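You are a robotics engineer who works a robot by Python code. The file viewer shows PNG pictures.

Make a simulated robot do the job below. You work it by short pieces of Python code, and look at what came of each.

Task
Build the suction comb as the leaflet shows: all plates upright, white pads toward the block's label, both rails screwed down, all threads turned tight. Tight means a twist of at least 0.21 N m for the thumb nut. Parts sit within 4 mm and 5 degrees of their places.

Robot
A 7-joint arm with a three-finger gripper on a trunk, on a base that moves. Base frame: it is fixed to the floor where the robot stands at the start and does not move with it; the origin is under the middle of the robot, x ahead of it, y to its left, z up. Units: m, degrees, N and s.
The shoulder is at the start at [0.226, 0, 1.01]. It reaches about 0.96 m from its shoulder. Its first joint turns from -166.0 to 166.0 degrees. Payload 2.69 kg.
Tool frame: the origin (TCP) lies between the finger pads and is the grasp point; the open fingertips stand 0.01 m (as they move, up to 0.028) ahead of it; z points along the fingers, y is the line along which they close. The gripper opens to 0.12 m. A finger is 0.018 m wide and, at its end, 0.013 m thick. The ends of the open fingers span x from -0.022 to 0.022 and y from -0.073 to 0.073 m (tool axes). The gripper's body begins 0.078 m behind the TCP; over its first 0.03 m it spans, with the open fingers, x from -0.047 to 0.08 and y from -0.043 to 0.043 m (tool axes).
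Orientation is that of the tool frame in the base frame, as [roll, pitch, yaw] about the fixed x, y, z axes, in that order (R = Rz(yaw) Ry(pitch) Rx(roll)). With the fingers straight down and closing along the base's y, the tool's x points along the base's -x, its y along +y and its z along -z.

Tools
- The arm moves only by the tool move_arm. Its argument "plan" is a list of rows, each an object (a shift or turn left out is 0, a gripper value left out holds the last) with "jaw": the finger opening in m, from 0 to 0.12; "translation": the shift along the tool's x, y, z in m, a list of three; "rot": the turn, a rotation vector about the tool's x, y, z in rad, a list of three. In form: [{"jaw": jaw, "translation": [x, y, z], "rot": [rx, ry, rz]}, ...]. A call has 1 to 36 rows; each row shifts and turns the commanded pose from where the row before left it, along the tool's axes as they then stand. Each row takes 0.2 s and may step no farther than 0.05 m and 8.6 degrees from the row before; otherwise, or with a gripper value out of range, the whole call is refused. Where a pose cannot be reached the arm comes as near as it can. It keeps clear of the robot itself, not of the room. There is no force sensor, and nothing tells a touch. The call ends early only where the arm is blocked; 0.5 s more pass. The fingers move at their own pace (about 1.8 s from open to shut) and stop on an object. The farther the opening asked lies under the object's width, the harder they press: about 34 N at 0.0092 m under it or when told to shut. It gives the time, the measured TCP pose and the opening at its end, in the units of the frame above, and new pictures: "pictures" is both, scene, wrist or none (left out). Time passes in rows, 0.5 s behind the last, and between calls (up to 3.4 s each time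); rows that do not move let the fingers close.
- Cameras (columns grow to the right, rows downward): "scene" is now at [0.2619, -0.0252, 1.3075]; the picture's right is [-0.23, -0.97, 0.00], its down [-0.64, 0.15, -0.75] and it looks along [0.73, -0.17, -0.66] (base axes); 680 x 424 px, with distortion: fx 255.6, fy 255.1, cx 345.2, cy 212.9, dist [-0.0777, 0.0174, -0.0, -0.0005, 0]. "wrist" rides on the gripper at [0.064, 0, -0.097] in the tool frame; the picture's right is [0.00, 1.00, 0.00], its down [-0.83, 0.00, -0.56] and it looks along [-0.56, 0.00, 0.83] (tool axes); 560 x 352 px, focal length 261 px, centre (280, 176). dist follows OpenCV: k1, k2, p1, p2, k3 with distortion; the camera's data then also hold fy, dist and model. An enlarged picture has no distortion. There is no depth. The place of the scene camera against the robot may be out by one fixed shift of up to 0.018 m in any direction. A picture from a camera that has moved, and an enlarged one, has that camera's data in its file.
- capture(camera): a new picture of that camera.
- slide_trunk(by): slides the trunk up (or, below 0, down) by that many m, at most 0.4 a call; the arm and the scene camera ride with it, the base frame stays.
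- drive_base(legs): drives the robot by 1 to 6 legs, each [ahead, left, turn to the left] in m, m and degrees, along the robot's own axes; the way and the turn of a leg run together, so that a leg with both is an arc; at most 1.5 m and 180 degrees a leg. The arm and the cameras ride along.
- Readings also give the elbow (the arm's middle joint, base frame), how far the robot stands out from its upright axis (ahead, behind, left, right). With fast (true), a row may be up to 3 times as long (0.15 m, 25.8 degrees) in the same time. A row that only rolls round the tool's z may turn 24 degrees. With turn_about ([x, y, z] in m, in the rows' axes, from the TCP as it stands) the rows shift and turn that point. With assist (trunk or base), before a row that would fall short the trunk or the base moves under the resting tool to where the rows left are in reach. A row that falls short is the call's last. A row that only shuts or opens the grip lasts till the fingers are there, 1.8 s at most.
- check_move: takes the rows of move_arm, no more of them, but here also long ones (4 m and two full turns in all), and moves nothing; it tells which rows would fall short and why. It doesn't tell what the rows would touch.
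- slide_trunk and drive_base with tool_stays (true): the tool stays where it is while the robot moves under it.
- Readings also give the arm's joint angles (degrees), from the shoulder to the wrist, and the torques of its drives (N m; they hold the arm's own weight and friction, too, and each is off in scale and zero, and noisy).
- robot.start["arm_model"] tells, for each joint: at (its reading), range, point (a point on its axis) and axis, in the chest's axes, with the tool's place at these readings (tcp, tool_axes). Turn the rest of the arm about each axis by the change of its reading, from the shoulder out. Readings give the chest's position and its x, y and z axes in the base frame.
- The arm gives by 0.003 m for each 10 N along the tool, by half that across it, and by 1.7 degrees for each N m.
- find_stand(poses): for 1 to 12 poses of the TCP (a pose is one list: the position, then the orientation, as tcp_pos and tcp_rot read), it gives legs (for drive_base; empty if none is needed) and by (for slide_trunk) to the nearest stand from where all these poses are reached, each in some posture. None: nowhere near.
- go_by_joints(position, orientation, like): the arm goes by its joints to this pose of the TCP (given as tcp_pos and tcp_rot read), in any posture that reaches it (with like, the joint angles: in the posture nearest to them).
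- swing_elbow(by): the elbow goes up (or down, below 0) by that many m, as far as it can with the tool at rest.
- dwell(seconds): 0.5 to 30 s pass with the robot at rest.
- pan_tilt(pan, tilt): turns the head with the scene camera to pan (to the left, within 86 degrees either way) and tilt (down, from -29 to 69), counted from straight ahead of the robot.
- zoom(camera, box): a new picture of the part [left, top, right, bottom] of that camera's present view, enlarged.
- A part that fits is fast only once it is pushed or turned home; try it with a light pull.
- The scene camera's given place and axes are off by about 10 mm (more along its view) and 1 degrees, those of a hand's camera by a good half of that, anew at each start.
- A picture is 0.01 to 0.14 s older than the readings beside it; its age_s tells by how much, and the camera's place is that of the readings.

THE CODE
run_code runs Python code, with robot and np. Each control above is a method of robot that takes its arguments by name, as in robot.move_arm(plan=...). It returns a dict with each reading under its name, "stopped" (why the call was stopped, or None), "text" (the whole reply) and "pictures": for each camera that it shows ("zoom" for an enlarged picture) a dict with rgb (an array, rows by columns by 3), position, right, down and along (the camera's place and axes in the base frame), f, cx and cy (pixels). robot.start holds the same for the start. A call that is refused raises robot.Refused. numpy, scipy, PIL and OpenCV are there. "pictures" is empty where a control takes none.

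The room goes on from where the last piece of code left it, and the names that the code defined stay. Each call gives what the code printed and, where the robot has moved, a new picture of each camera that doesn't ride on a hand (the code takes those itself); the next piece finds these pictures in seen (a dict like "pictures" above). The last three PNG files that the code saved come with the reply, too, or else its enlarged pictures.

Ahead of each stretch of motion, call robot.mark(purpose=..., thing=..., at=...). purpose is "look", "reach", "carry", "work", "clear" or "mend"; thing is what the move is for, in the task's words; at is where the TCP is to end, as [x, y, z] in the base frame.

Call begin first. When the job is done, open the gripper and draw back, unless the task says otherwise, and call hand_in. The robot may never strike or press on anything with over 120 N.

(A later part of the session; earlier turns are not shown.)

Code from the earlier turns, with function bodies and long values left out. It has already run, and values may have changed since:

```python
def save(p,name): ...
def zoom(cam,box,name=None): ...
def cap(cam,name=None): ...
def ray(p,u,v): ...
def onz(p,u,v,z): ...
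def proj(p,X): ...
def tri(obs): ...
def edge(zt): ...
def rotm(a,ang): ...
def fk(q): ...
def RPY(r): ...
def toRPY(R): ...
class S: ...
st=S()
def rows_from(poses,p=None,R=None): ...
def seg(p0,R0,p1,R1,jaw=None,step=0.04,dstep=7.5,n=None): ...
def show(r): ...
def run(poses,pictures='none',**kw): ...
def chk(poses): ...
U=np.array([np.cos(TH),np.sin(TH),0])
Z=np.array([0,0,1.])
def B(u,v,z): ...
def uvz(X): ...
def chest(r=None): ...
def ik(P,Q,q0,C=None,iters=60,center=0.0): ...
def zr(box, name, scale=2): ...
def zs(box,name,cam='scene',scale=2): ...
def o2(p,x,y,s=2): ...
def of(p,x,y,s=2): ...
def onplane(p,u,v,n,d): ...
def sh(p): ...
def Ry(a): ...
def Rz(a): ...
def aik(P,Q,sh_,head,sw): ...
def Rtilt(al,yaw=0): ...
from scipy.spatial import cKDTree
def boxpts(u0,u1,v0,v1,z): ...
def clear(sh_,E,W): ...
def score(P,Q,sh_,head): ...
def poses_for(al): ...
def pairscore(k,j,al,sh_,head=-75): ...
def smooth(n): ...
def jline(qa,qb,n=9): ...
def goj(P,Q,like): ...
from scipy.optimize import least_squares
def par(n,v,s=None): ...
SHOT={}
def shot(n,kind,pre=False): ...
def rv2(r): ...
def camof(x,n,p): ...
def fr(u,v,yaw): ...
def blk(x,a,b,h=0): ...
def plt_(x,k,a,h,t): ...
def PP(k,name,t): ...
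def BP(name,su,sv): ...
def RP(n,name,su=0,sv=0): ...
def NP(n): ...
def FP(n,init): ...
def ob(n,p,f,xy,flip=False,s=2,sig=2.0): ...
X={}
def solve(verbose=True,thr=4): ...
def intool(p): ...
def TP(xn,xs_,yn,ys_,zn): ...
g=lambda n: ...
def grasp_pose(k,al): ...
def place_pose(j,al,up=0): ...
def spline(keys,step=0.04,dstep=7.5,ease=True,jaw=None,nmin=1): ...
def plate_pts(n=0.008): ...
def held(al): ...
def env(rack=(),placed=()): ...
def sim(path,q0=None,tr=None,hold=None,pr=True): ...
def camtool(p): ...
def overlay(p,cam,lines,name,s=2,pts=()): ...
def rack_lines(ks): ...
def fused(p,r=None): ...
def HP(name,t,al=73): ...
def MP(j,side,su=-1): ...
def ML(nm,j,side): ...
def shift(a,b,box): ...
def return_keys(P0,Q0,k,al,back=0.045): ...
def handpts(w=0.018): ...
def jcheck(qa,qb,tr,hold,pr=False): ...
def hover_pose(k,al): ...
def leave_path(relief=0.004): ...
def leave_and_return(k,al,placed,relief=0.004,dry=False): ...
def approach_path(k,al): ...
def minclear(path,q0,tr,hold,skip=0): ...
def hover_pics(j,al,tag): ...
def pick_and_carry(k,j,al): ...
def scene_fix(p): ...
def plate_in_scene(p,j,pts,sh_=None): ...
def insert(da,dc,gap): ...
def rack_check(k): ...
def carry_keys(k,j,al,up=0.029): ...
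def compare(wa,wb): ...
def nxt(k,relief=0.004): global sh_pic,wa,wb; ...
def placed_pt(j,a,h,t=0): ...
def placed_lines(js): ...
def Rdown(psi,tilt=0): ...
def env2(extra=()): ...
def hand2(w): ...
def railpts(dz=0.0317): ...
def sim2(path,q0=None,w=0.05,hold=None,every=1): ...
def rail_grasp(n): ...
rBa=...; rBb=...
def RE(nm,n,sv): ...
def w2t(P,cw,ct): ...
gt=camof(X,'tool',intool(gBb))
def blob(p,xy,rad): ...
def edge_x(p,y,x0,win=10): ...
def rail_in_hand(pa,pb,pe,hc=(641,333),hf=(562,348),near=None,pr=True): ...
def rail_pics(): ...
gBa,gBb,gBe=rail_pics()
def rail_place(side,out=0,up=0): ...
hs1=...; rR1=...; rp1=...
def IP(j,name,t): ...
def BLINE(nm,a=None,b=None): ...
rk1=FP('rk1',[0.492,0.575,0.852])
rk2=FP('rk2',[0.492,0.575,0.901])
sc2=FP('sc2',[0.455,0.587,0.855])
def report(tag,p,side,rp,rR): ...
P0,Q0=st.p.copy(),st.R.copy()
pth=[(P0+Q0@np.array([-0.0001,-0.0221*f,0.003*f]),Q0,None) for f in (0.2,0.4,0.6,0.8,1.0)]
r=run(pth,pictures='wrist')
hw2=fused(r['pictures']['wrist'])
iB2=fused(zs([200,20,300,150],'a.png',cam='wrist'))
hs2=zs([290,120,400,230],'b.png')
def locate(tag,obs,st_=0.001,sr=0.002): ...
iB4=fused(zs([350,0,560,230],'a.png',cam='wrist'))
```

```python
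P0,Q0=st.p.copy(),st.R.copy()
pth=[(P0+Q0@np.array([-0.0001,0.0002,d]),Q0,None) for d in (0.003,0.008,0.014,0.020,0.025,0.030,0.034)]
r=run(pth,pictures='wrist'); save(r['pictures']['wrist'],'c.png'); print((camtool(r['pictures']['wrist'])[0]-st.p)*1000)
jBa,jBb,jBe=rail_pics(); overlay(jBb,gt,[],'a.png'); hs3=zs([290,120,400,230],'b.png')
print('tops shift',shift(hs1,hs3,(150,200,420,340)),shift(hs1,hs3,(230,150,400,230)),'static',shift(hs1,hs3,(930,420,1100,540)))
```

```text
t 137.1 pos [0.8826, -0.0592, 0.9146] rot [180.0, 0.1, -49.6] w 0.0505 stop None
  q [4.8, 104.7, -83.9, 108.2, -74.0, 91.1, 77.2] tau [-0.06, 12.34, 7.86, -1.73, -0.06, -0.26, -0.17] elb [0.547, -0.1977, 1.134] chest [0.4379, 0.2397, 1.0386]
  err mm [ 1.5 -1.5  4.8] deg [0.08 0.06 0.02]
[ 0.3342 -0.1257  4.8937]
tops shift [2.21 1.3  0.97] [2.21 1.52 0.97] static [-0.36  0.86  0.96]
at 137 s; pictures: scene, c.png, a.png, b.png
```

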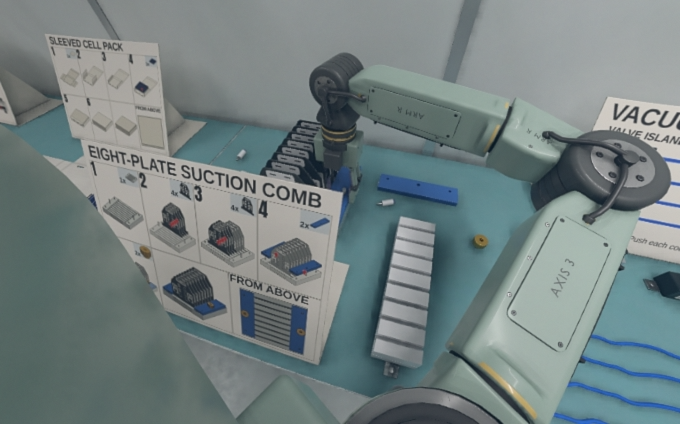

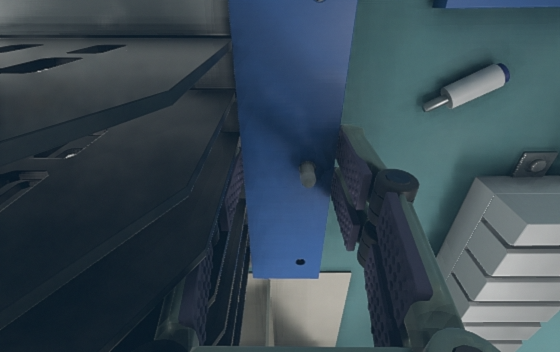

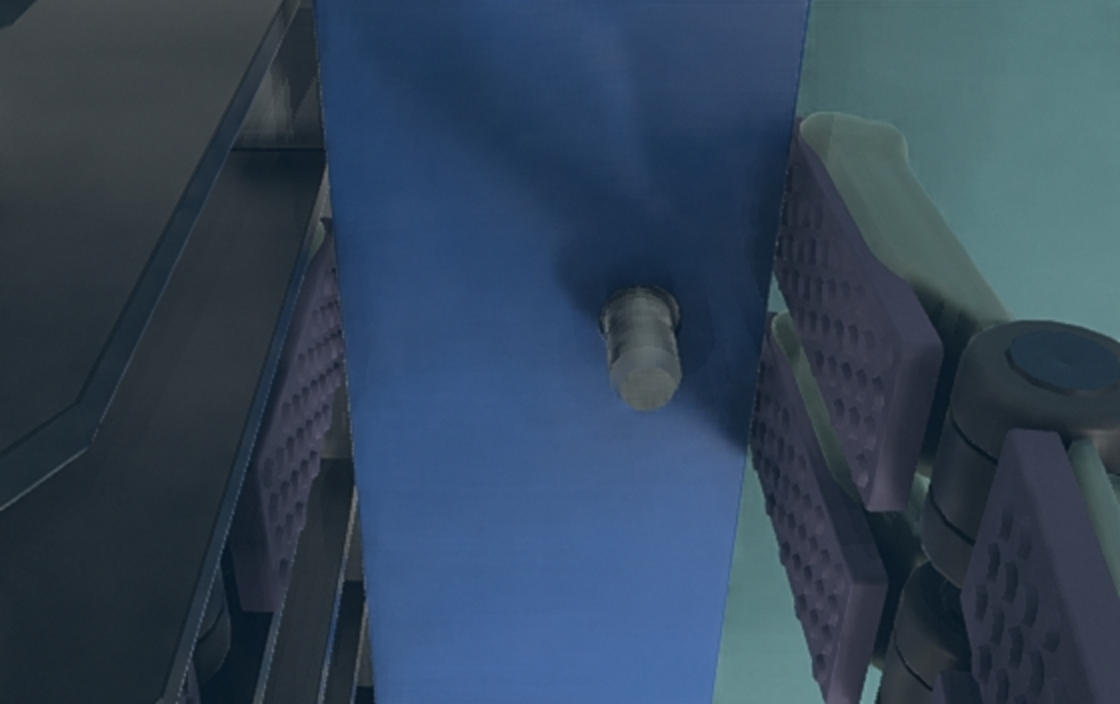

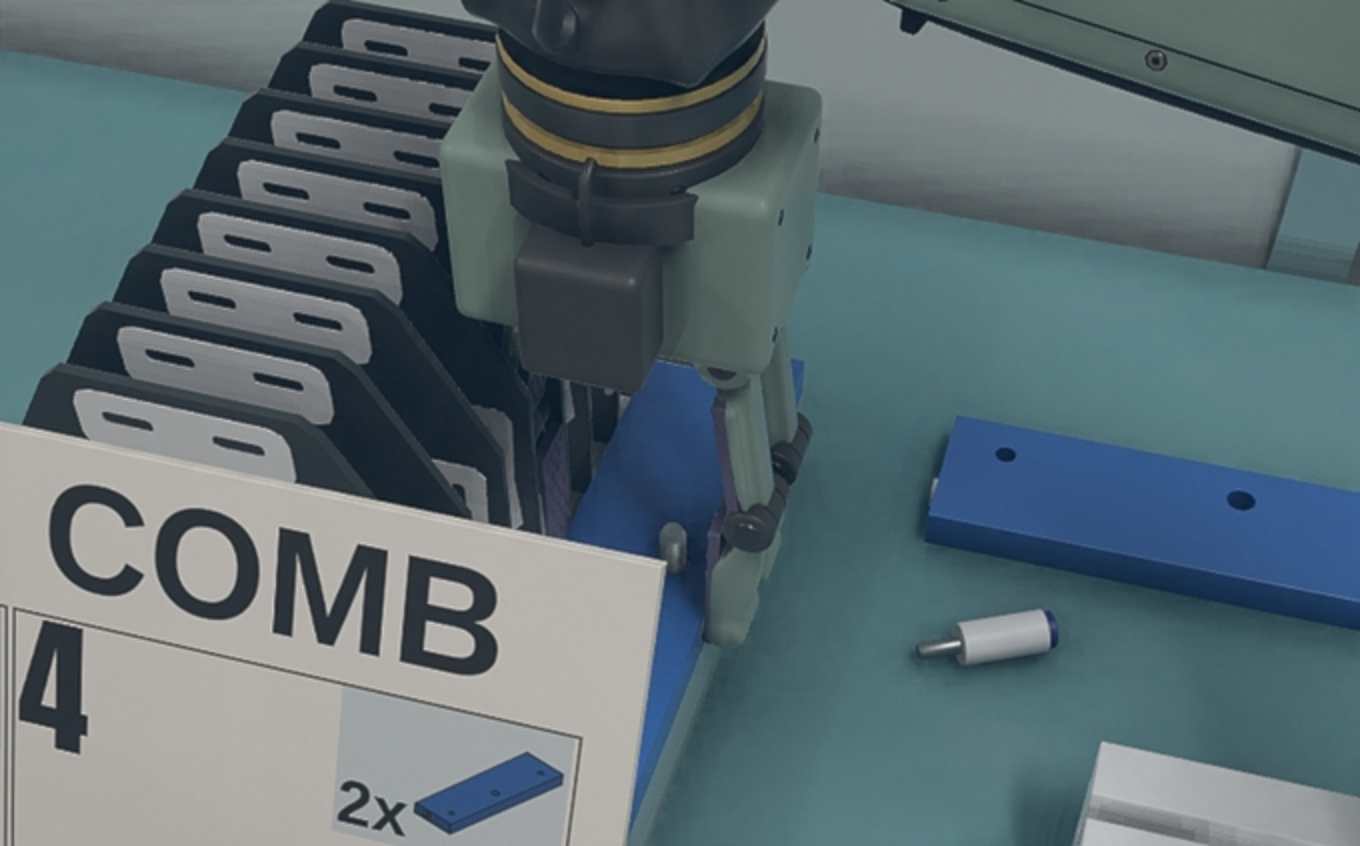

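```python
def stud_out(pb,xy,rp,rR):
    ct=camof(X,'tool',intool(pb)); o,d=ray(*o2(ct,*xy)); Hh=rp+rR@np.array([0,g('ro'),0]); n=rR[:,0]; P=o+d*((Hh-o)@n)/(d@n); print('stud top rel hole mm',np.round(rR.T@(P-Hh)*1000,1))
stud_out(jBb,(647,388),rp1,rR1)
e_=zs([225,225,345,300],'a.png',cam='wrist'); zs([280,0,350,30],'b.png',cam='wrist')
jB4=fused(zs([350,0,560,230],'c.png',cam='wrist'))
```

```text
stud top rel hole mm [ -0.   -0.4 -13.7]
at 137 s; pictures: a.png, b.png, c.png
```

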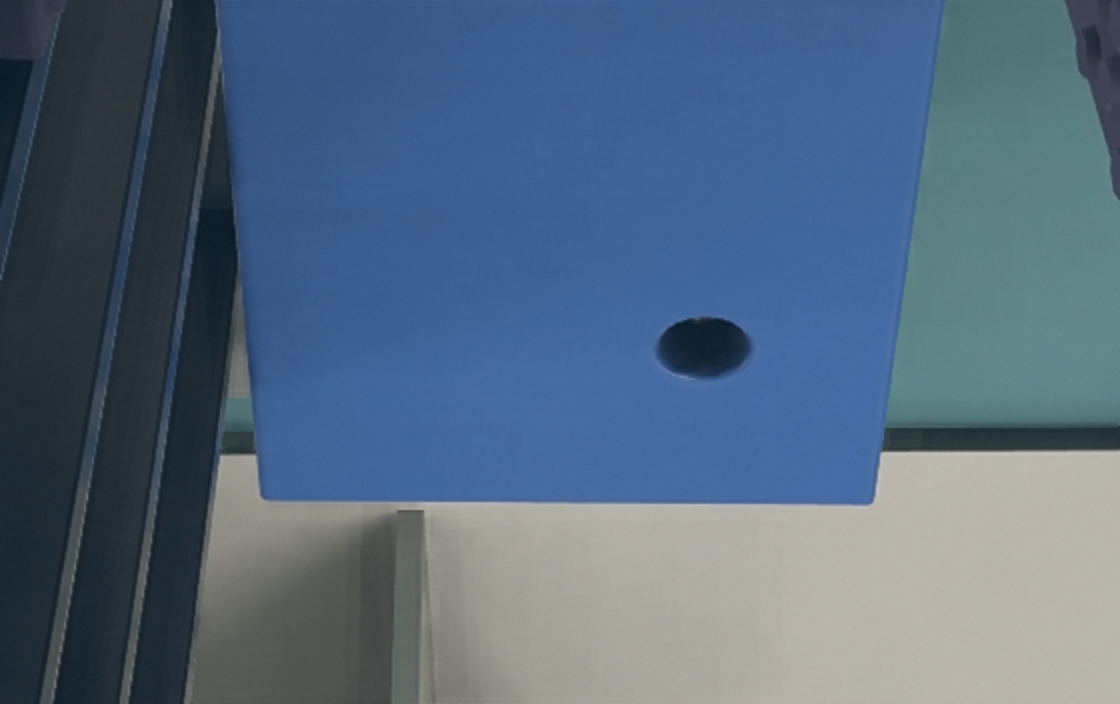

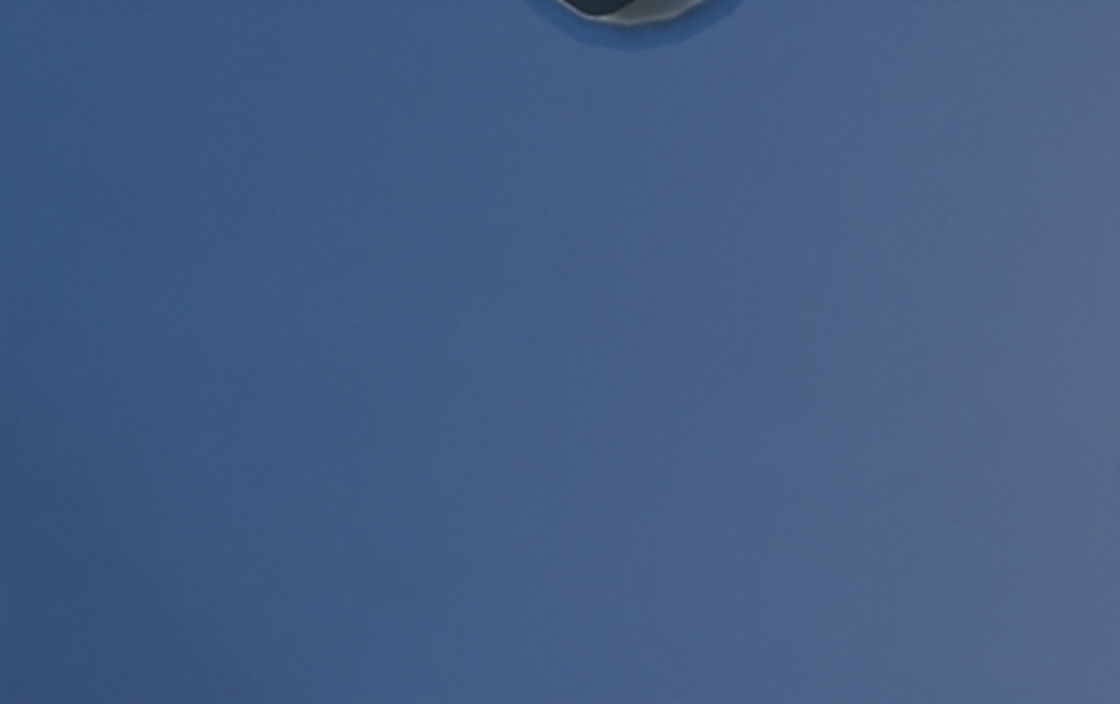

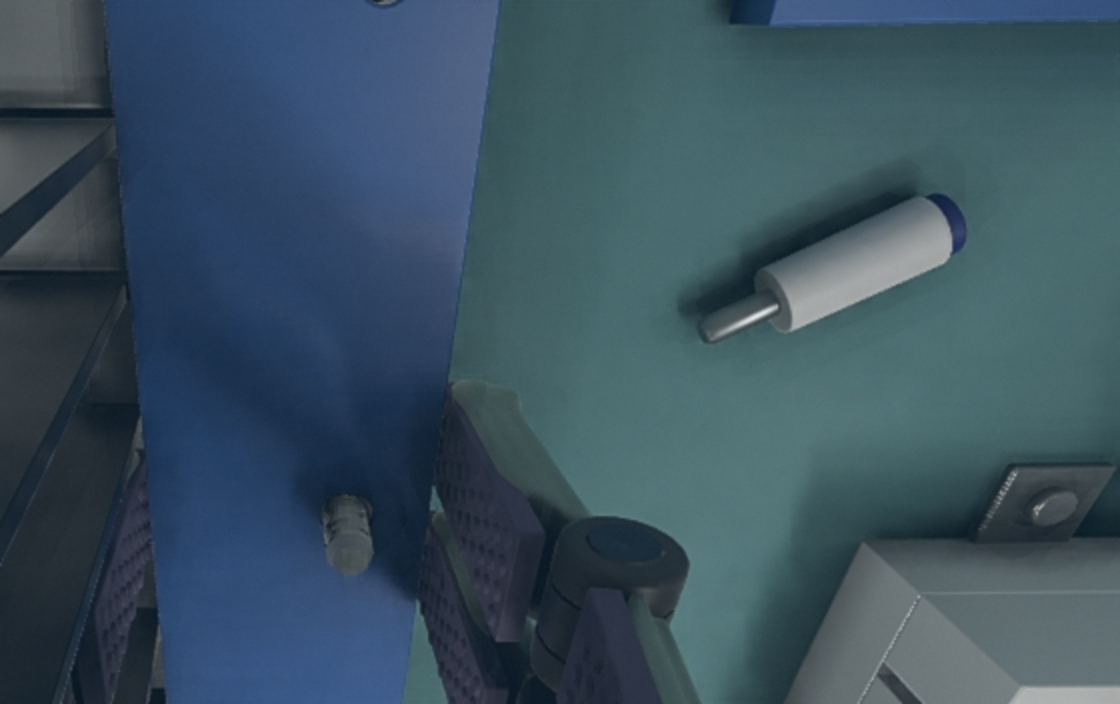

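```python
locate('jB',[(jB4,rk1(X),(865,542)),(jB4,rk2(X),(1019,686)),(jB4,sc2(X),(1056,508)),(jB4,RP('railA','c',1,-1)(X),(770,25)),(jB4,RP('railA','b',1,-1)(X),(731,23)),(jBb,BP('stud',-1,0)(X),(647,388)),(jBb,IP(6,'s',1)(X),(77,402)),(jBb,IP(6,'s',-1)(X),(93,441))],st_=0.003)
rp2,rR2=rail_in_hand(jBa,jBb,jBe,hc=(641,320),hf=(562,338))
dd=report('jB',jB4,-1,rp1,rR1)
```

```text
jB [-0.78 -0.05  2.03  0.35 -1.9   0.34] res [-0.1 -0.5  2.  -0.1 -5.3 -3.2 -0.   0.4  2.2  0.6 -0.7  0.1  2.4 -1.7 -3.   2.5]
rail top centre in tool mm [ 1.1  -0.06 18.49] rot deg [-0.01  0.12  0.18] res [ 0.1 -0.   0.   0.1 -0.2  0.1 -0.   0.2  0.4 -0.5  0.   0.2 -0.1  0.2 -0.1  0.  -0.1]
-0.08 target [-80.    9.7  33.3] target-hole mm [-0.39 -0.19  1.64]
0 target [-0.   9.8 33.4] target-hole mm [-0.38 -0.36  2.06]
0.08 target [80.   9.9 33.4] target-hole mm [-0.38 -0.53  2.49]
plate 4 shoulder face [-10.4 -27.8 -48.5]
plate 5 shoulder face [ 10.6 -27.4 -48.5]
at 137 s; pictures: none, as the robot has not moved
```

```python
robot.mark(purpose='clear',thing='first rail',at=(st.p+Z*0.004).tolist())
hsA=zoom('scene',[330,160,370,215])
r=run([(st.p+Z*0.004,st.R,None),(st.p+Z*0.004,st.R,0.057)],pictures='wrist')
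kBa,kBb,kBe=rail_pics(); overlay(kBb,gt,[],'a.png'); hsB=zs([330,160,370,215],'b.png')
print('stud',shift(jBb,kBb,(612,355,690,415)),'hole rim',shift(jBb,kBb,(592,278,690,325)),'far end',shift(jBe,kBe,(500,300,720,490)))
```

```text
t 137.8 pos [0.8827, -0.0592, 0.9145] rot [180.0, 0.1, -49.6] w 0.0573 stop None
  q [4.8, 104.8, -83.8, 108.2, -73.9, 91.1, 77.2] tau [-0.11, 14.92, 10.32, -2.5, 0.03, -0.03, -0.1] elb [0.547, -0.1977, 1.134] chest [0.4383, 0.2394, 1.0383]
  err mm [ 1.6 -1.5  0.7] deg [0.08 0.06 0.02]
stud [0.89 0.46 0.86] hole rim [-0.01  0.2   0.96] far end [0.48 0.81 0.99]
at 138 s; pictures: scene, a.png, b.png
```

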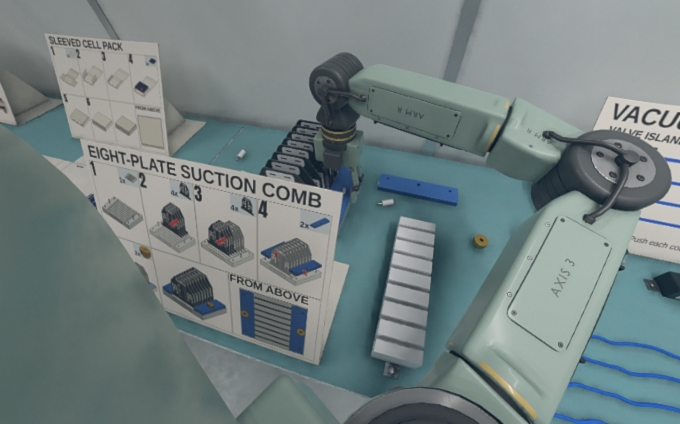

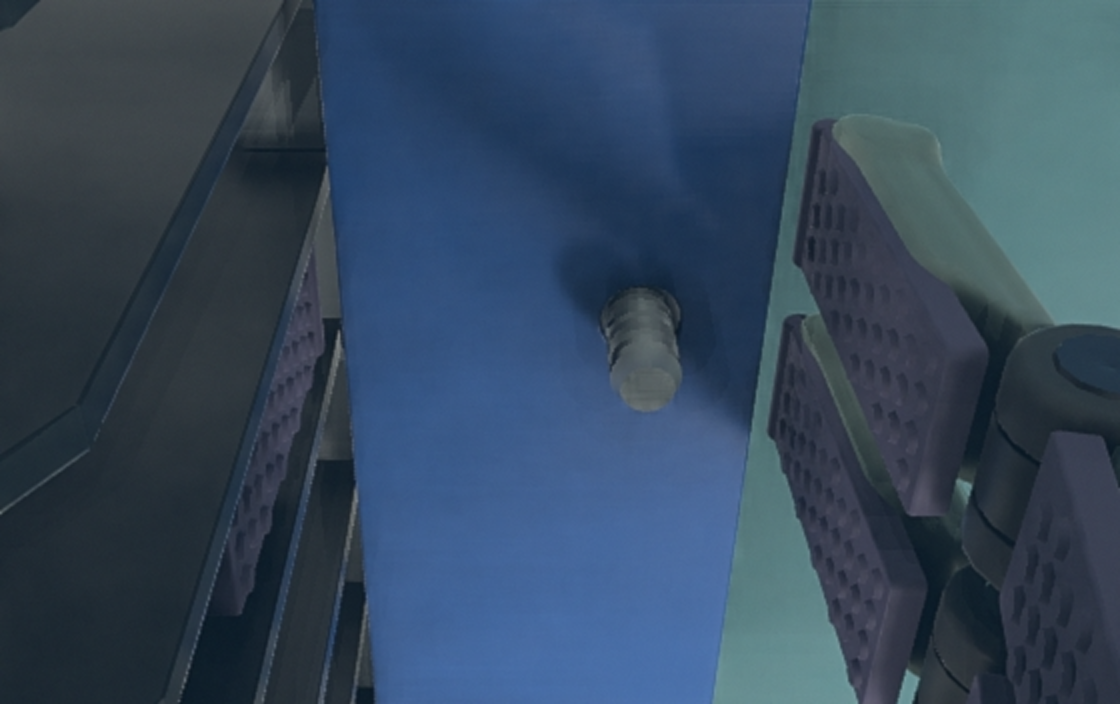

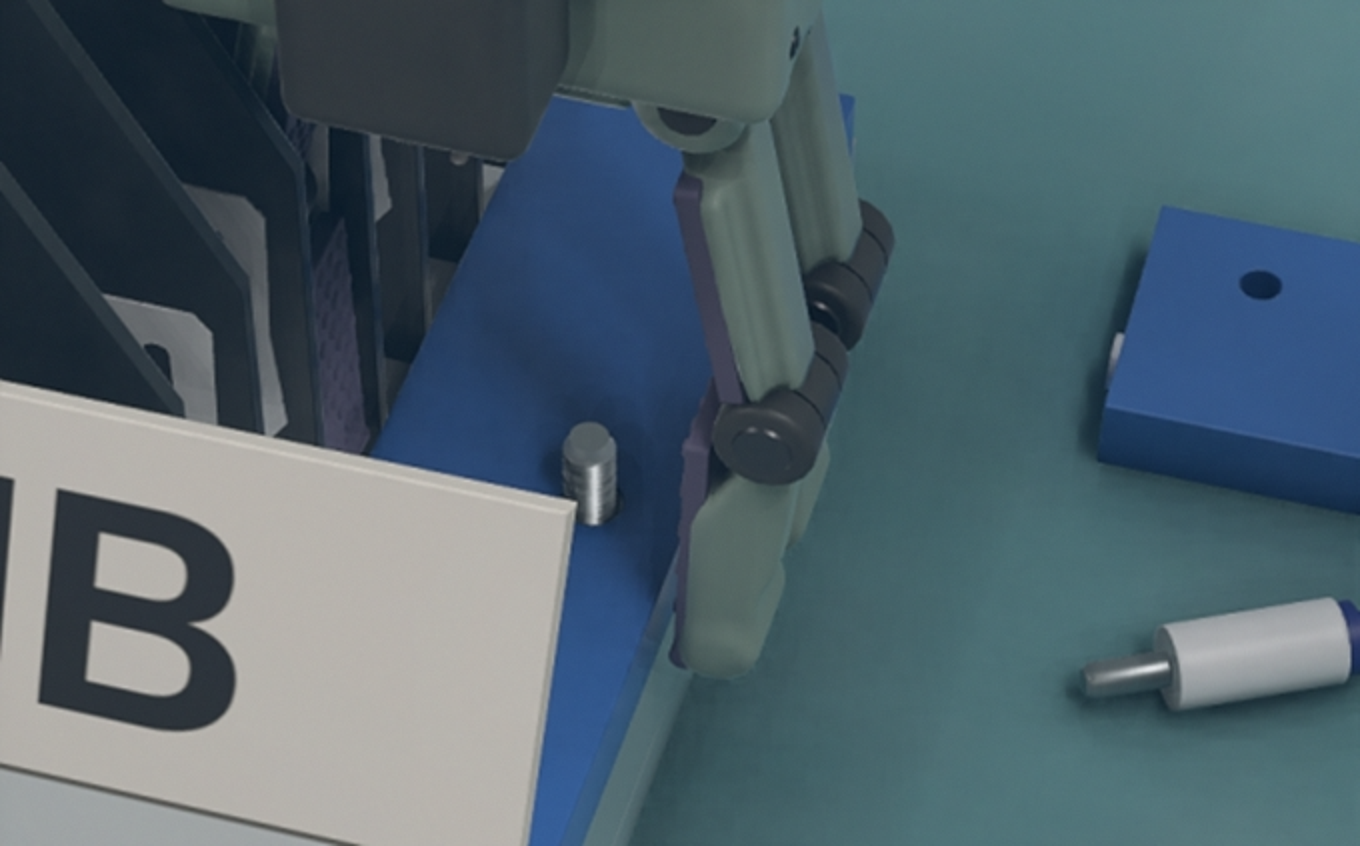

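```python
c,A=chest(); s_=c+A@np.array([0.1,0,0]); t=np.linspace(0,1,25)[:,None]
leaf=cKDTree(np.array([B(u,0.272+0.15*k,0.852+0.265*k) for u in np.arange(0.572,0.93,0.004) for k in np.linspace(0,1,60)]))
for nm,(P,Q) in [('left rail seat',rail_place(1)),('left hover',rail_place(1,0.022,0.034)),('left nut',(blk(X,0.1,0,0.05),Rdown(-60))),('nutB',(B(*X['nutB'],0.886),Rdown(0))),('over',(B(0.73,0.70,1.07),Rdown(-45)))]:
    print(nm)
    for sw in (30,40,50,60,70,80,90):
        q,E,W=aik(P,Q,s_,-76.9,[sw]); E=E[0]
        print('  ',sw,np.round(q[0]).astype(int),np.round(uvz(E),3),'leaf upper %.3f fore %.3f'%(leaf.query(s_+(E-s_)*t)[0].min(),leaf.query(E+(W-E)*t)[0].min()))
```

```text
left rail seat
   30 [ -39  136 -135   86  -33   64 -116] [0.524 0.444 1.281] leaf upper 0.128 fore 0.142
   40 [ -33  131 -123   86  -43   68 -111] [0.503 0.468 1.259] leaf upper 0.121 fore 0.140
   50 [ -29  125 -114   86  -52   73 -106] [0.487 0.49  1.232] leaf upper 0.116 fore 0.136
   60 [ -26  118 -105   86  -60   79 -102] [0.474 0.509 1.201] leaf upper 0.113 fore 0.133
   70 [-25 112 -97  86 -68  85 -99] [0.466 0.525 1.167] leaf upper 0.113 fore 0.133
   80 [-24 105 -90  86 -75  91 -97] [0.464 0.537 1.131] leaf upper 0.115 fore 0.136
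   90 [-25  98 -82  86 -82  98 -95] [0.466 0.545 1.093] leaf upper 0.115 fore 0.140
left hover
   30 [ -42  137 -135   80  -31   69 -117] [0.538 0.437 1.283] leaf upper 0.127 fore 0.151
   40 [ -36  132 -123   80  -41   73 -111] [0.52  0.461 1.263] leaf upper 0.117 fore 0.147
   50 [ -32  126 -113   80  -50   77 -107] [0.505 0.483 1.239] leaf upper 0.108 fore 0.139
   60 [ -30  120 -104   80  -58   83 -103] [0.495 0.502 1.21 ] leaf upper 0.102 fore 0.133
   70 [ -29  114  -96   80  -66   88 -100] [0.489 0.518 1.179] leaf upper 0.098 fore 0.130
   80 [-28 107 -88  80 -73  94 -98] [0.488 0.531 1.145] leaf upper 0.097 fore 0.129
   90 [-29 101 -81  80 -81 101 -96] [0.492 0.539 1.11 ] leaf upper 0.097 fore 0.131
left nut
   30 [ -40  137 -135   83  -32   67  -86] [0.53  0.44  1.283] leaf upper 0.128 fore 0.147
   40 [ -34  131 -123   83  -42   71  -81] [0.51  0.464 1.262] leaf upper 0.120 fore 0.145
   50 [ -30  126 -113   83  -51   75  -76] [0.495 0.486 1.236] leaf upper 0.113 fore 0.138
   60 [ -28  119 -104   83  -59   81  -72] [0.484 0.505 1.207] leaf upper 0.108 fore 0.134
   70 [-26 113 -96  83 -67  87 -69] [0.477 0.521 1.174] leaf upper 0.106 fore 0.132
   80 [-26 106 -89  83 -74  93 -67] [0.475 0.534 1.139] leaf upper 0.107 fore 0.133
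   90 [-27  99 -81  83 -81  99 -65] [0.478 0.542 1.103] leaf upper 0.107 fore 0.136
nutB
   30 [ -42  120 -145   53  -31   74  -46] [0.55  0.498 1.192] leaf upper 0.061 fore 0.109
   40 [ -38  117 -134   53  -41   77  -43] [0.534 0.509 1.179] leaf upper 0.066 fore 0.113
   50 [ -35  113 -124   53  -51   80  -39] [0.521 0.518 1.163] leaf upper 0.073 fore 0.118
   60 [ -33  109 -114   53  -60   84  -37] [0.511 0.527 1.145] leaf upper 0.080 fore 0.124
   70 [ -31  105 -105   53  -69   88  -35] [0.504 0.534 1.124] leaf upper 0.087 fore 0.131
   80 [-30 101 -96  53 -78  92 -34] [0.501 0.539 1.102] leaf upper 0.092 fore 0.138
   90 [-30  96 -87  53 -87  96 -33] [0.5   0.543 1.08 ] leaf upper 0.094 fore 0.145
over
   30 [ -31  141 -134   65  -27   86  -90] [0.487 0.432 1.301] leaf upper 0.156 fore 0.198
   40 [ -26  136 -122   65  -36   88  -86] [0.47  0.45  1.286] leaf upper 0.153 fore 0.195
   50 [ -22  132 -111   65  -44   92  -81] [0.456 0.467 1.268] leaf upper 0.149 fore 0.191
   60 [ -20  126 -101   65  -52   96  -78] [0.446 0.483 1.247] leaf upper 0.145 fore 0.186
   70 [-20 121 -93  65 -60 100 -75] [0.441 0.499 1.223] leaf upper 0.140 fore 0.181
   80 [-20 116 -84  65 -68 105 -72] [0.44  0.512 1.198] leaf upper 0.134 fore 0.176
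   90 [-21 110 -76  65 -76 110 -71] [0.444 0.524 1.172] leaf upper 0.129 fore 0.170
at 138 s; pictures: none, as the robot has not moved
```

```python
def armclear(q,tr):
    c,A=chest(); p,R,pts,axs=fk(q); pts=pts@A.T+c; axs=axs@A.T; t=np.linspace(0,1,25)[:,None]; s_=pts[1]; W=pts[5]
    return tr.query(s_+axs[2]*0.33*t)[0].min()-0.052, tr.query(W-axs[4]*0.33*t)[0].min()-0.048, tr.query(pts[3])[0]-0.055
print('past slot8',np.round(armclear([-28.4, 115.1, -97.3, 64.0, -71.9, 110.1, -26.7],leaf),3))
for nm,(P,Q) in [('left rail seat',rail_place(1)),('left hover',rail_place(1,0.022,0.034)),('left nut',(blk(X,0.1,0,0.05),Rdown(-60))),('nutB',(B(*X['nutB'],0.886),Rdown(0)))]:
    print(nm,[(sw,np.round(armclear(aik(P,Q,s_,-76.9,[sw])[0][0],leaf),3).tolist()) for sw in (50,65,80,95,110)])
PA,QA=rail_grasp('railA'); PA=PA-Z*0.0005
P0,Q0=st.p.copy(),st.R.copy(); o,uu,vv=fr(*X['blk'])
lv=[(P0+Z*0.008,Q0,None),(P0+Z*0.020-uu*0.002,Q0,None),(P0+Z*0.032-uu*0.014,Q0,None),(P0+Z*0.04-uu*0.034,Q0,None)]
toA=lv+spline([(lv[-1][0],Q0),(B(0.55,0.64,0.965),Rdown(60)),(B(0.48,0.70,0.95),Rdown(15)),(PA+Z*0.035,QA)],step=0.04,dstep=8.2,jaw=0.064)
q=sim2(toA,w=0.057,every=2); print()
PLh,QLh=rail_place(1,0.022,0.034)
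def keysA(P,Q): return [(P,Q),(P+Z*0.05+U*0.004,Q),(B(0.51,0.705,1.03),Rdown(-12)),(B(0.60,0.69,1.082),Rdown(-35)),(B(0.74,0.665,1.085),Rdown(-68)),(B(0.835,0.63,1.06),Rdown(-88)),(PLh+Z*0.05+U*0.008,QLh),(PLh,QLh)]
cA=spline(keysA(PA,QA),step=0.04,dstep=7.5); q=sim2(cA,q,hold=railpts())
```

```text
past slot8 [0.072 0.126 0.087]
left rail seat [(50, [0.087, 0.114, 0.103]), (65, [0.084, 0.111, 0.1]), (80, [0.085, 0.113, 0.103]), (95, [0.08, 0.12, 0.111]), (110, [0.071, 0.128, 0.123])]
left hover [(50, [0.079, 0.119, 0.096]), (65, [0.071, 0.112, 0.087]), (80, [0.069, 0.11, 0.084]), (95, [0.065, 0.113, 0.088]), (110, [0.055, 0.12, 0.098])]
left nut [(50, [0.084, 0.117, 0.1]), (65, [0.078, 0.112, 0.094]), (80, [0.078, 0.112, 0.094]), (95, [0.073, 0.117, 0.1]), (110, [0.063, 0.125, 0.111])]
nutB [(50, [0.044, 0.109, 0.062]), (65, [0.054, 0.117, 0.072]), (80, [0.062, 0.127, 0.082]), (95, [0.062, 0.136, 0.093]), (110, [0.058, 0.146, 0.103])]
[0.6378 0.6106 0.9218]   90 [  5 105 -83 108 -73  92  77] e0.0000 elb [0.29 0.5  1.14] arm 0.025 hand 0.003 part 0.000
[0.6238 0.6107 0.9458]   90 [  7 107 -81 108 -71  94  76] e0.0000 elb [0.28 0.49 1.15] arm 0.051 hand 0.003 part 0.000
[0.5959 0.6144 0.9565]   85 [ 11 106 -78 108 -71  95  69] e0.0000 elb [0.26 0.48 1.15] arm 0.079 hand 0.021 part 0.000
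[0.5679 0.6289 0.9634]   70 [ 14 105 -77 107 -72  98  50] e0.0000 elb [0.25 0.47 1.14] arm 0.106 hand 0.032 part 0.000
[0.5418 0.6459 0.9648]   55 [ 16 102 -75 105 -74 101  31] e0.0000 elb [0.24 0.47 1.12] arm 0.107 hand 0.055 part 0.000
[0.5165 0.6674 0.9619]   40 [ 17 100 -75 101 -76 102  11] e0.0000 elb [0.23 0.47 1.11] arm 0.105 hand 0.078 part 0.000
[0.4932 0.689  0.9557]   25 [ 17  99 -75  98 -79 103  -9] e0.0000 elb [0.22 0.47 1.1 ] arm 0.103 hand 0.072 part 0.000
[0.4736 0.7047 0.9432]   10 [ 18  97 -76  95 -82 103 -28] e0.0000 elb [0.22 0.46 1.09] arm 0.101 hand 0.059 part 0.000
[0.4623 0.7126 0.9177]   -1 [ 19  94 -77  95 -84 102 -41] e0.0000 elb [0.21 0.46 1.07] arm 0.097 hand 0.034 part 0.000

[0.4631 0.7126 0.9037]   -1 [ 19  93 -78  96 -85 101 -40] e0.0000 elb [0.21 0.46 1.07] arm 0.095 hand 0.020 part 0.016
[0.4677 0.7125 0.9417]   -1 [ 18  96 -76  94 -83 104 -40] e0.0000 elb [0.22 0.47 1.09] arm 0.100 hand 0.058 part 0.053
[0.4792 0.7107 0.9781]   -4 [ 16  99 -73  92 -80 106 -42] e0.0000 elb [0.23 0.47 1.11] arm 0.103 hand 0.094 part 0.073
[0.4967 0.7074 1.012 ]   -9 [ 13 102 -71  89 -78 109 -45] e0.0000 elb [0.25 0.48 1.12] arm 0.106 hand 0.122 part 0.070
[0.5209 0.7032 1.0411]  -15 [ 10 104 -69  86 -76 111 -49] e0.0000 elb [0.27 0.49 1.14] arm 0.109 hand 0.122 part 0.058
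[0.5487 0.6986 1.0628]  -22 [  6 106 -68  84 -75 113 -54] e0.0000 elb [0.29 0.49 1.15] arm 0.110 hand 0.112 part 0.049
[0.5766 0.694  1.0769]  -29 [  2 107 -68  82 -74 114 -59] e0.0000 elb [0.31 0.5  1.16] arm 0.111 hand 0.092 part 0.039
[0.6052 0.6891 1.0822]  -36 [ -2 108 -68  80 -75 114 -64] e0.0000 elb [0.33 0.51 1.16] arm 0.112 hand 0.067 part 0.039
[0.6346 0.6844 1.0834]  -43 [ -6 108 -68  79 -75 114 -69] e0.0000 elb [0.36 0.52 1.16] arm 0.111 hand 0.048 part 0.041
[0.6646 0.6797 1.0842]  -51 [-10 108 -69  77 -75 114 -74] e0.0000 elb [0.38 0.52 1.16] arm 0.108 hand 0.046 part 0.041
[0.6952 0.6745 1.0847]  -58 [-14 109 -69  75 -76 114 -79] e0.0000 elb [0.4  0.52 1.17] arm 0.094 hand 0.046 part 0.042
[0.7266 0.6681 1.085 ]  -65 [-19 109 -70  72 -77 114 -85] e0.0000 elb [0.43 0.53 1.17] arm 0.077 hand 0.046 part 0.042
[0.7592 0.66   1.0839]  -72 [-24 109 -71  69 -78 114 -90] e0.0000 elb [0.46 0.53 1.17] arm 0.057 hand 0.045 part 0.041
[0.793  0.6496 1.0782]  -79 [-28 109 -72  67 -79 113 -96] e0.0000 elb [0.49 0.52 1.16] arm 0.037 hand 0.039 part 0.035
[0.8264 0.636  1.0667]  -86 [ -33  108  -73   65  -80  112 -100] e0.0000 elb [0.51 0.52 1.16] arm 0.018 hand 0.039 part 0.043
[0.8427 0.6188 1.0382]  -89 [ -33  106  -74   69  -80  110 -100] e0.0000 elb [0.52 0.53 1.14] arm 0.015 hand 0.037 part 0.044
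[0.8474 0.6095 1.0016]  -90 [-32 103 -75  74 -81 107 -98] e0.0000 elb [0.51 0.53 1.13] arm 0.021 hand 0.021 part 0.032
[0.8438 0.6093 0.9636]  -90 [-30  99 -77  78 -83 104 -96] e0.0000 elb [0.5  0.54 1.1 ] arm 0.031 hand 0.015 part 0.024
[0.8395 0.6093 0.9469]  -90 [-29  98 -78  80 -84 103 -96] e0.0000 elb [0.49 0.54 1.1 ] arm 0.036 hand 0.006 part 0.013
at 138 s; pictures: none, as the robot has not moved
```

```python
c_=chk(toA)
if 'every row' in c_['text']:
    robot.mark(purpose='reach',thing='second rail',at=PA.tolist()); r=run(toA,pictures='wrist'); save(r['pictures']['wrist'],'c.png')
    rAa,rAb,rAe=rail_pics(); overlay(rAb,gt,[],'a.png'); rAs=fused(zs([60,215,330,352],'b.png',cam='wrist'))
```

```text
every row is in reach
t 141.7 pos [0.8143, -0.2491, 0.918] rot [179.7, 0.3, 41.5] w 0.064 stop None
  q [19.7, 99.3, -81.7, 95.1, -80.2, 97.3, -41.6] tau [-0.07, 17.39, 10.8, -1.61, -0.04, -0.03, -0.16] elb [0.456, -0.2126, 1.0996] chest [0.4388, 0.2385, 1.0383]
  err mm [ 2.1 -0.3  0.3] deg [-0.42  0.03  0.15]
at 142 s; pictures: scene, c.png, a.png, b.png
```

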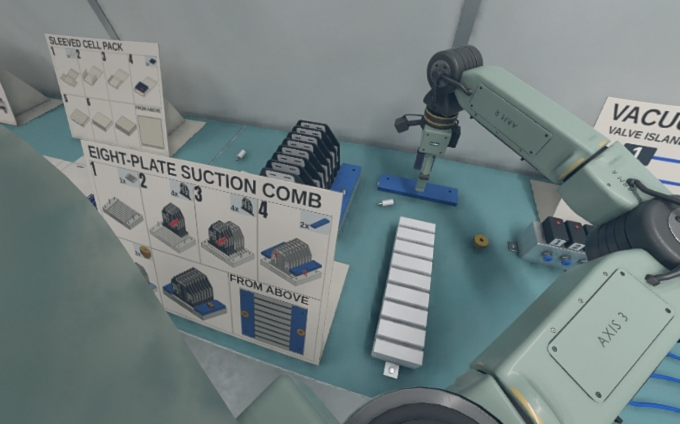

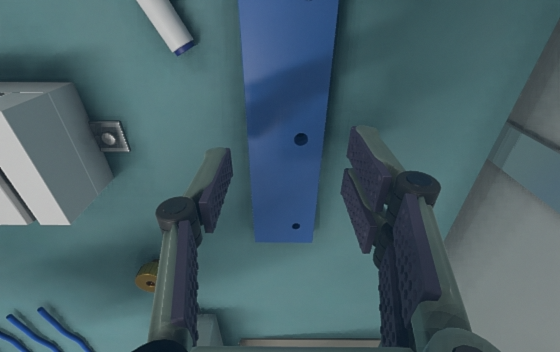

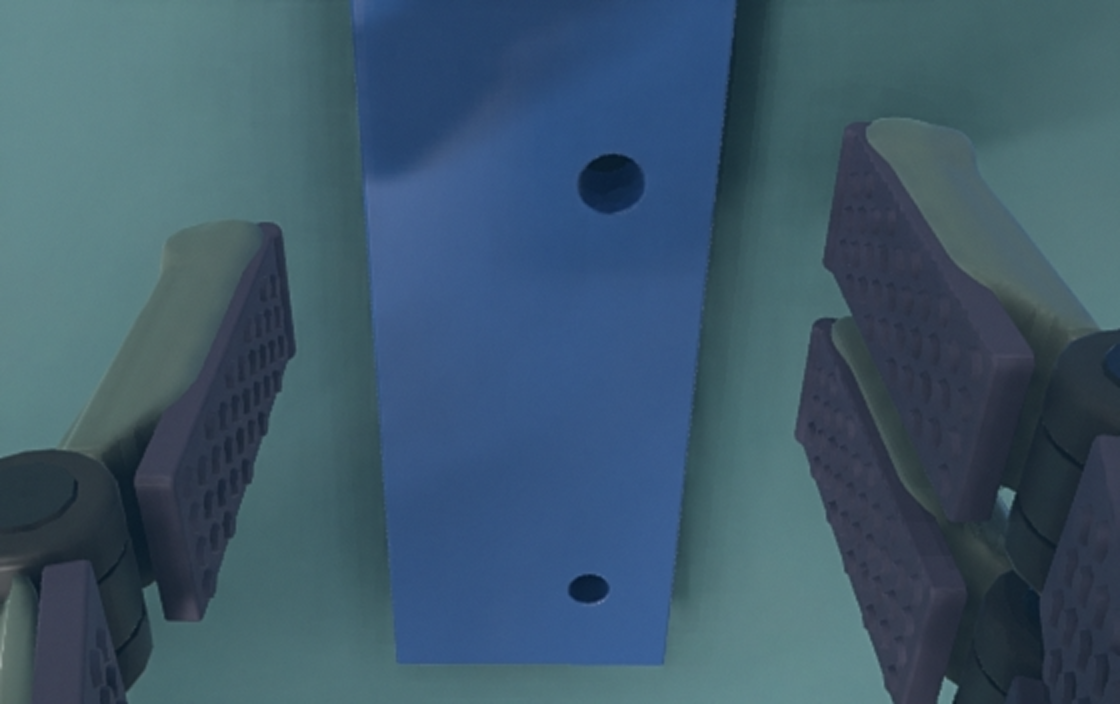

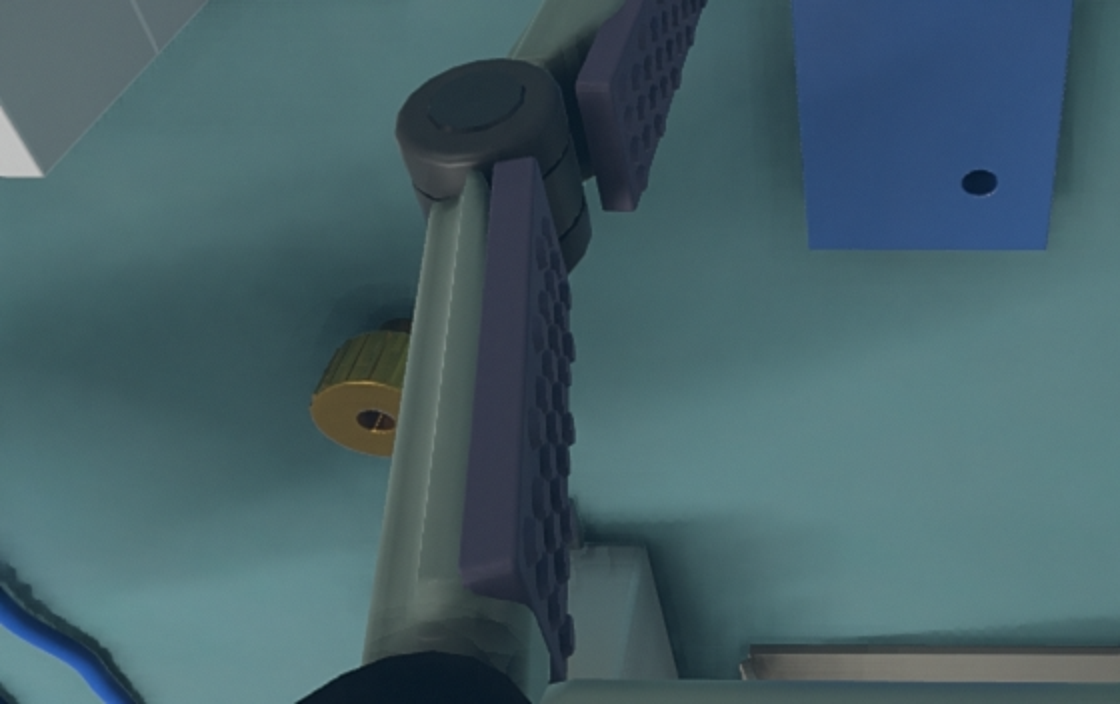

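```python
def rail_fit(pa,pb,pe,init,pr=True,zpri=None):
    cams=[camof(X,'tool',intool(p)) for p in (pa,pb,pe)]; v=np.r_[init,0,0,0]
    for it in range(2):
        R=rv2(v[3:6]); f=lambda *a:v[:3]+R@np.array(a); H_=[]; E=[]
        for p,cam,xh,rad in [(pb,cams[1],0,0.0049),(pe,cams[2],-0.08,0.00375)]:
            c0=proj(cam,f(xh,g('ro'),0))[0]*2; rx=np.linalg.norm(proj(cam,f(xh,g('ro')+rad,0))[0]*2-c0); ry=np.linalg.norm(proj(cam,f(xh+rad,g('ro'),0))[0]*2-c0)
            c0=blob(p,c0,(rx,ry))[0]; H_.append((cam,xh,blob(p,c0,(rx,ry))[0]))
        for p,cam,xs in [(pa,cams[0],(0.07,0.055,0.04)),(pb,cams[1],(-0.035,-0.05)),(pe,cams[2],(-0.075,-0.09))]:
            for x in xs:
                for s in (-1,1):
                    c0=proj(cam,f(x,s*0.025,0))[0]*2
                    if 5<c0[1]<698: E.append((cam,edge_x(p,c0[1],c0[0],win=14),s))
        def res(w):
            R=rv2(w[3:6]); f=lambda *a:w[:3]+R@np.array(a); out=[(proj(cam,f(xh,g('ro'),0))[0]*2-c0)*2 for cam,xh,c0 in H_]
            for cam,(x,y),s in E:
                a,b=proj(cam,[f(-0.1,s*0.025,0.0003),f(0.08,s*0.025,0.0003)])*2; d=(b-a)/np.linalg.norm(b-a); out.append([d[0]*(y-a[1])-d[1]*(x-a[0])])
            out.append([w[3]/0.005,w[4]/0.004]); return np.concatenate(out)
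        s=least_squares(res,v,x_scale=0.001,loss='soft_l1'); v=s.x
    if pr: print('rail top centre in tool mm',np.round(v[:3]*1000,2),'rot deg',np.round(np.degrees(v[3:]),2),'res',np.round(s.fun,1),[h[2] for h in H_])
    return v[:3],rv2(v[3:])
rail_fit(rBa,rBb,rBb,[0.001,0,0.0617]); rail_fit(gBa,gBb,gBe,[0.0005,0,0.0188]); rpA,rRA=rail_fit(rAa,rAb,rAe,[-0.001,-0.001,0.055])
z1=zs([325,155,375,240],'a.png')
```

```text
rail top centre in tool mm [ 1.6   0.19 60.38] rot deg [0.03 0.39 0.14] res [-0.1 -0.5 -0.1  1.   0.  -0.2  0.3 -0.1 -0.2  0.1 -0.6  0.4 -0.2  0.4 -0.7  0.5 -0.7  0.5  0.1  1.7] [array([619.2495, 160.6855]), array([596.5557, 560.9075])]
rail top centre in tool mm [ 0.73 -0.   18.65] rot deg [0.09 0.29 0.17] res [-0.2 -0.8 -0.2  1.   0.8 -0.1  0.1 -0.2 -0.5 -0.5 -0.2  0.7 -0.9  0.5 -0.9  0.9 -1.2  0.5  0.3  1.3] [array([641.1033, 319.1232]), array([563.194, 330.215])]
rail top centre in tool mm [ 1.21 -1.3  53.67] rot deg [0.01 0.44 0.31] res [ 0.8 -0.7 -0.2  0.8  0.6 -0.5  0.   0.2 -0.1  0.6 -0.6  0.3 -0.4  0.2 -0.5  1.1 -1.   0.9  0.   1.9] [array([611.265 , 183.7135]), array([533.0237,  81.0345])]
at 142 s; pictures: a.png
```

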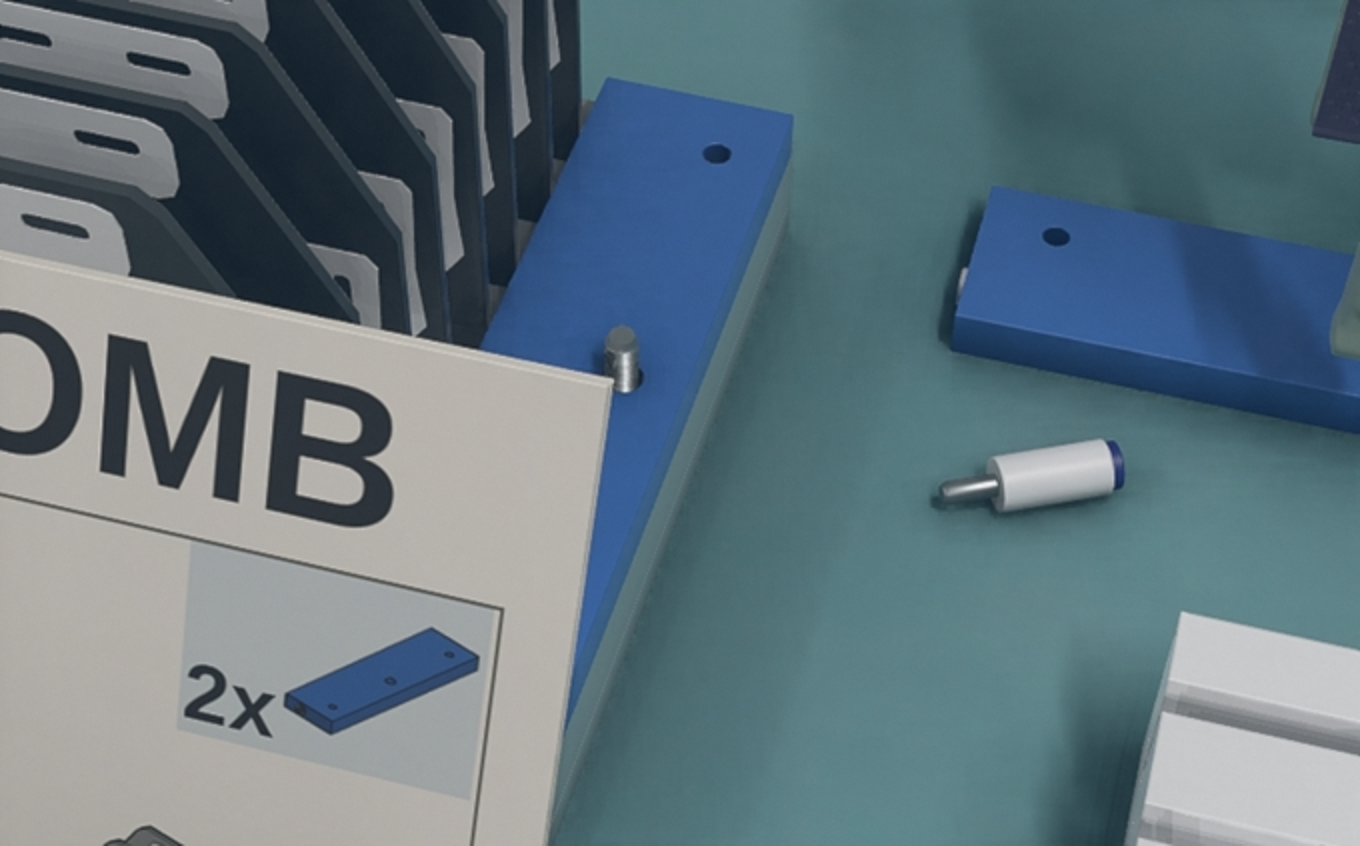

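```python
Q0=st.R.copy(); Pg=st.p+Q0@np.array([0.0011,-0.0013,0.035]); print(uvz(Pg))
r=run(spline([(st.p,Q0),(Pg,Q0)],step=0.02,jaw=0.058))
gAa,gAb,gAe=rail_pics(); rpA,rRA=rail_fit(gAa,gAb,gAe,[0.0,0,0.0187]); overlay(gAb,gt,[],'a.png')
```

```text
[0.4633 0.7113 0.8827]
t 142.7 pos [0.8116, -0.2475, 0.8831] rot [179.8, 0.3, 41.5] w 0.0579 stop None
  q [20.3, 96.8, -84.4, 97.2, -82.8, 94.6, -40.8] tau [0.05, 16.4, 10.98, -0.55, 0.01, -0.05, -0.21] elb [0.4526, -0.217, 1.0849] chest [0.4388, 0.2384, 1.0383]
  err mm [-0.5 -0.4  0.4] deg [-0.35  0.09  0.15]
rail top centre in tool mm [ 0.83  1.28 18.55] rot deg [-0.    0.38  0.22] res [ 0.8 -0.6 -0.3  0.8  0.8  0.   0.1  0.3 -0.3 -0.5 -0.6  0.9 -0.1  0.1 -0.9  0.8 -0.7  0.7 -0.   1.7] [array([651.7196, 318.9433]), array([575.1042, 329.7401])]
at 143 s; pictures: scene, a.png
```

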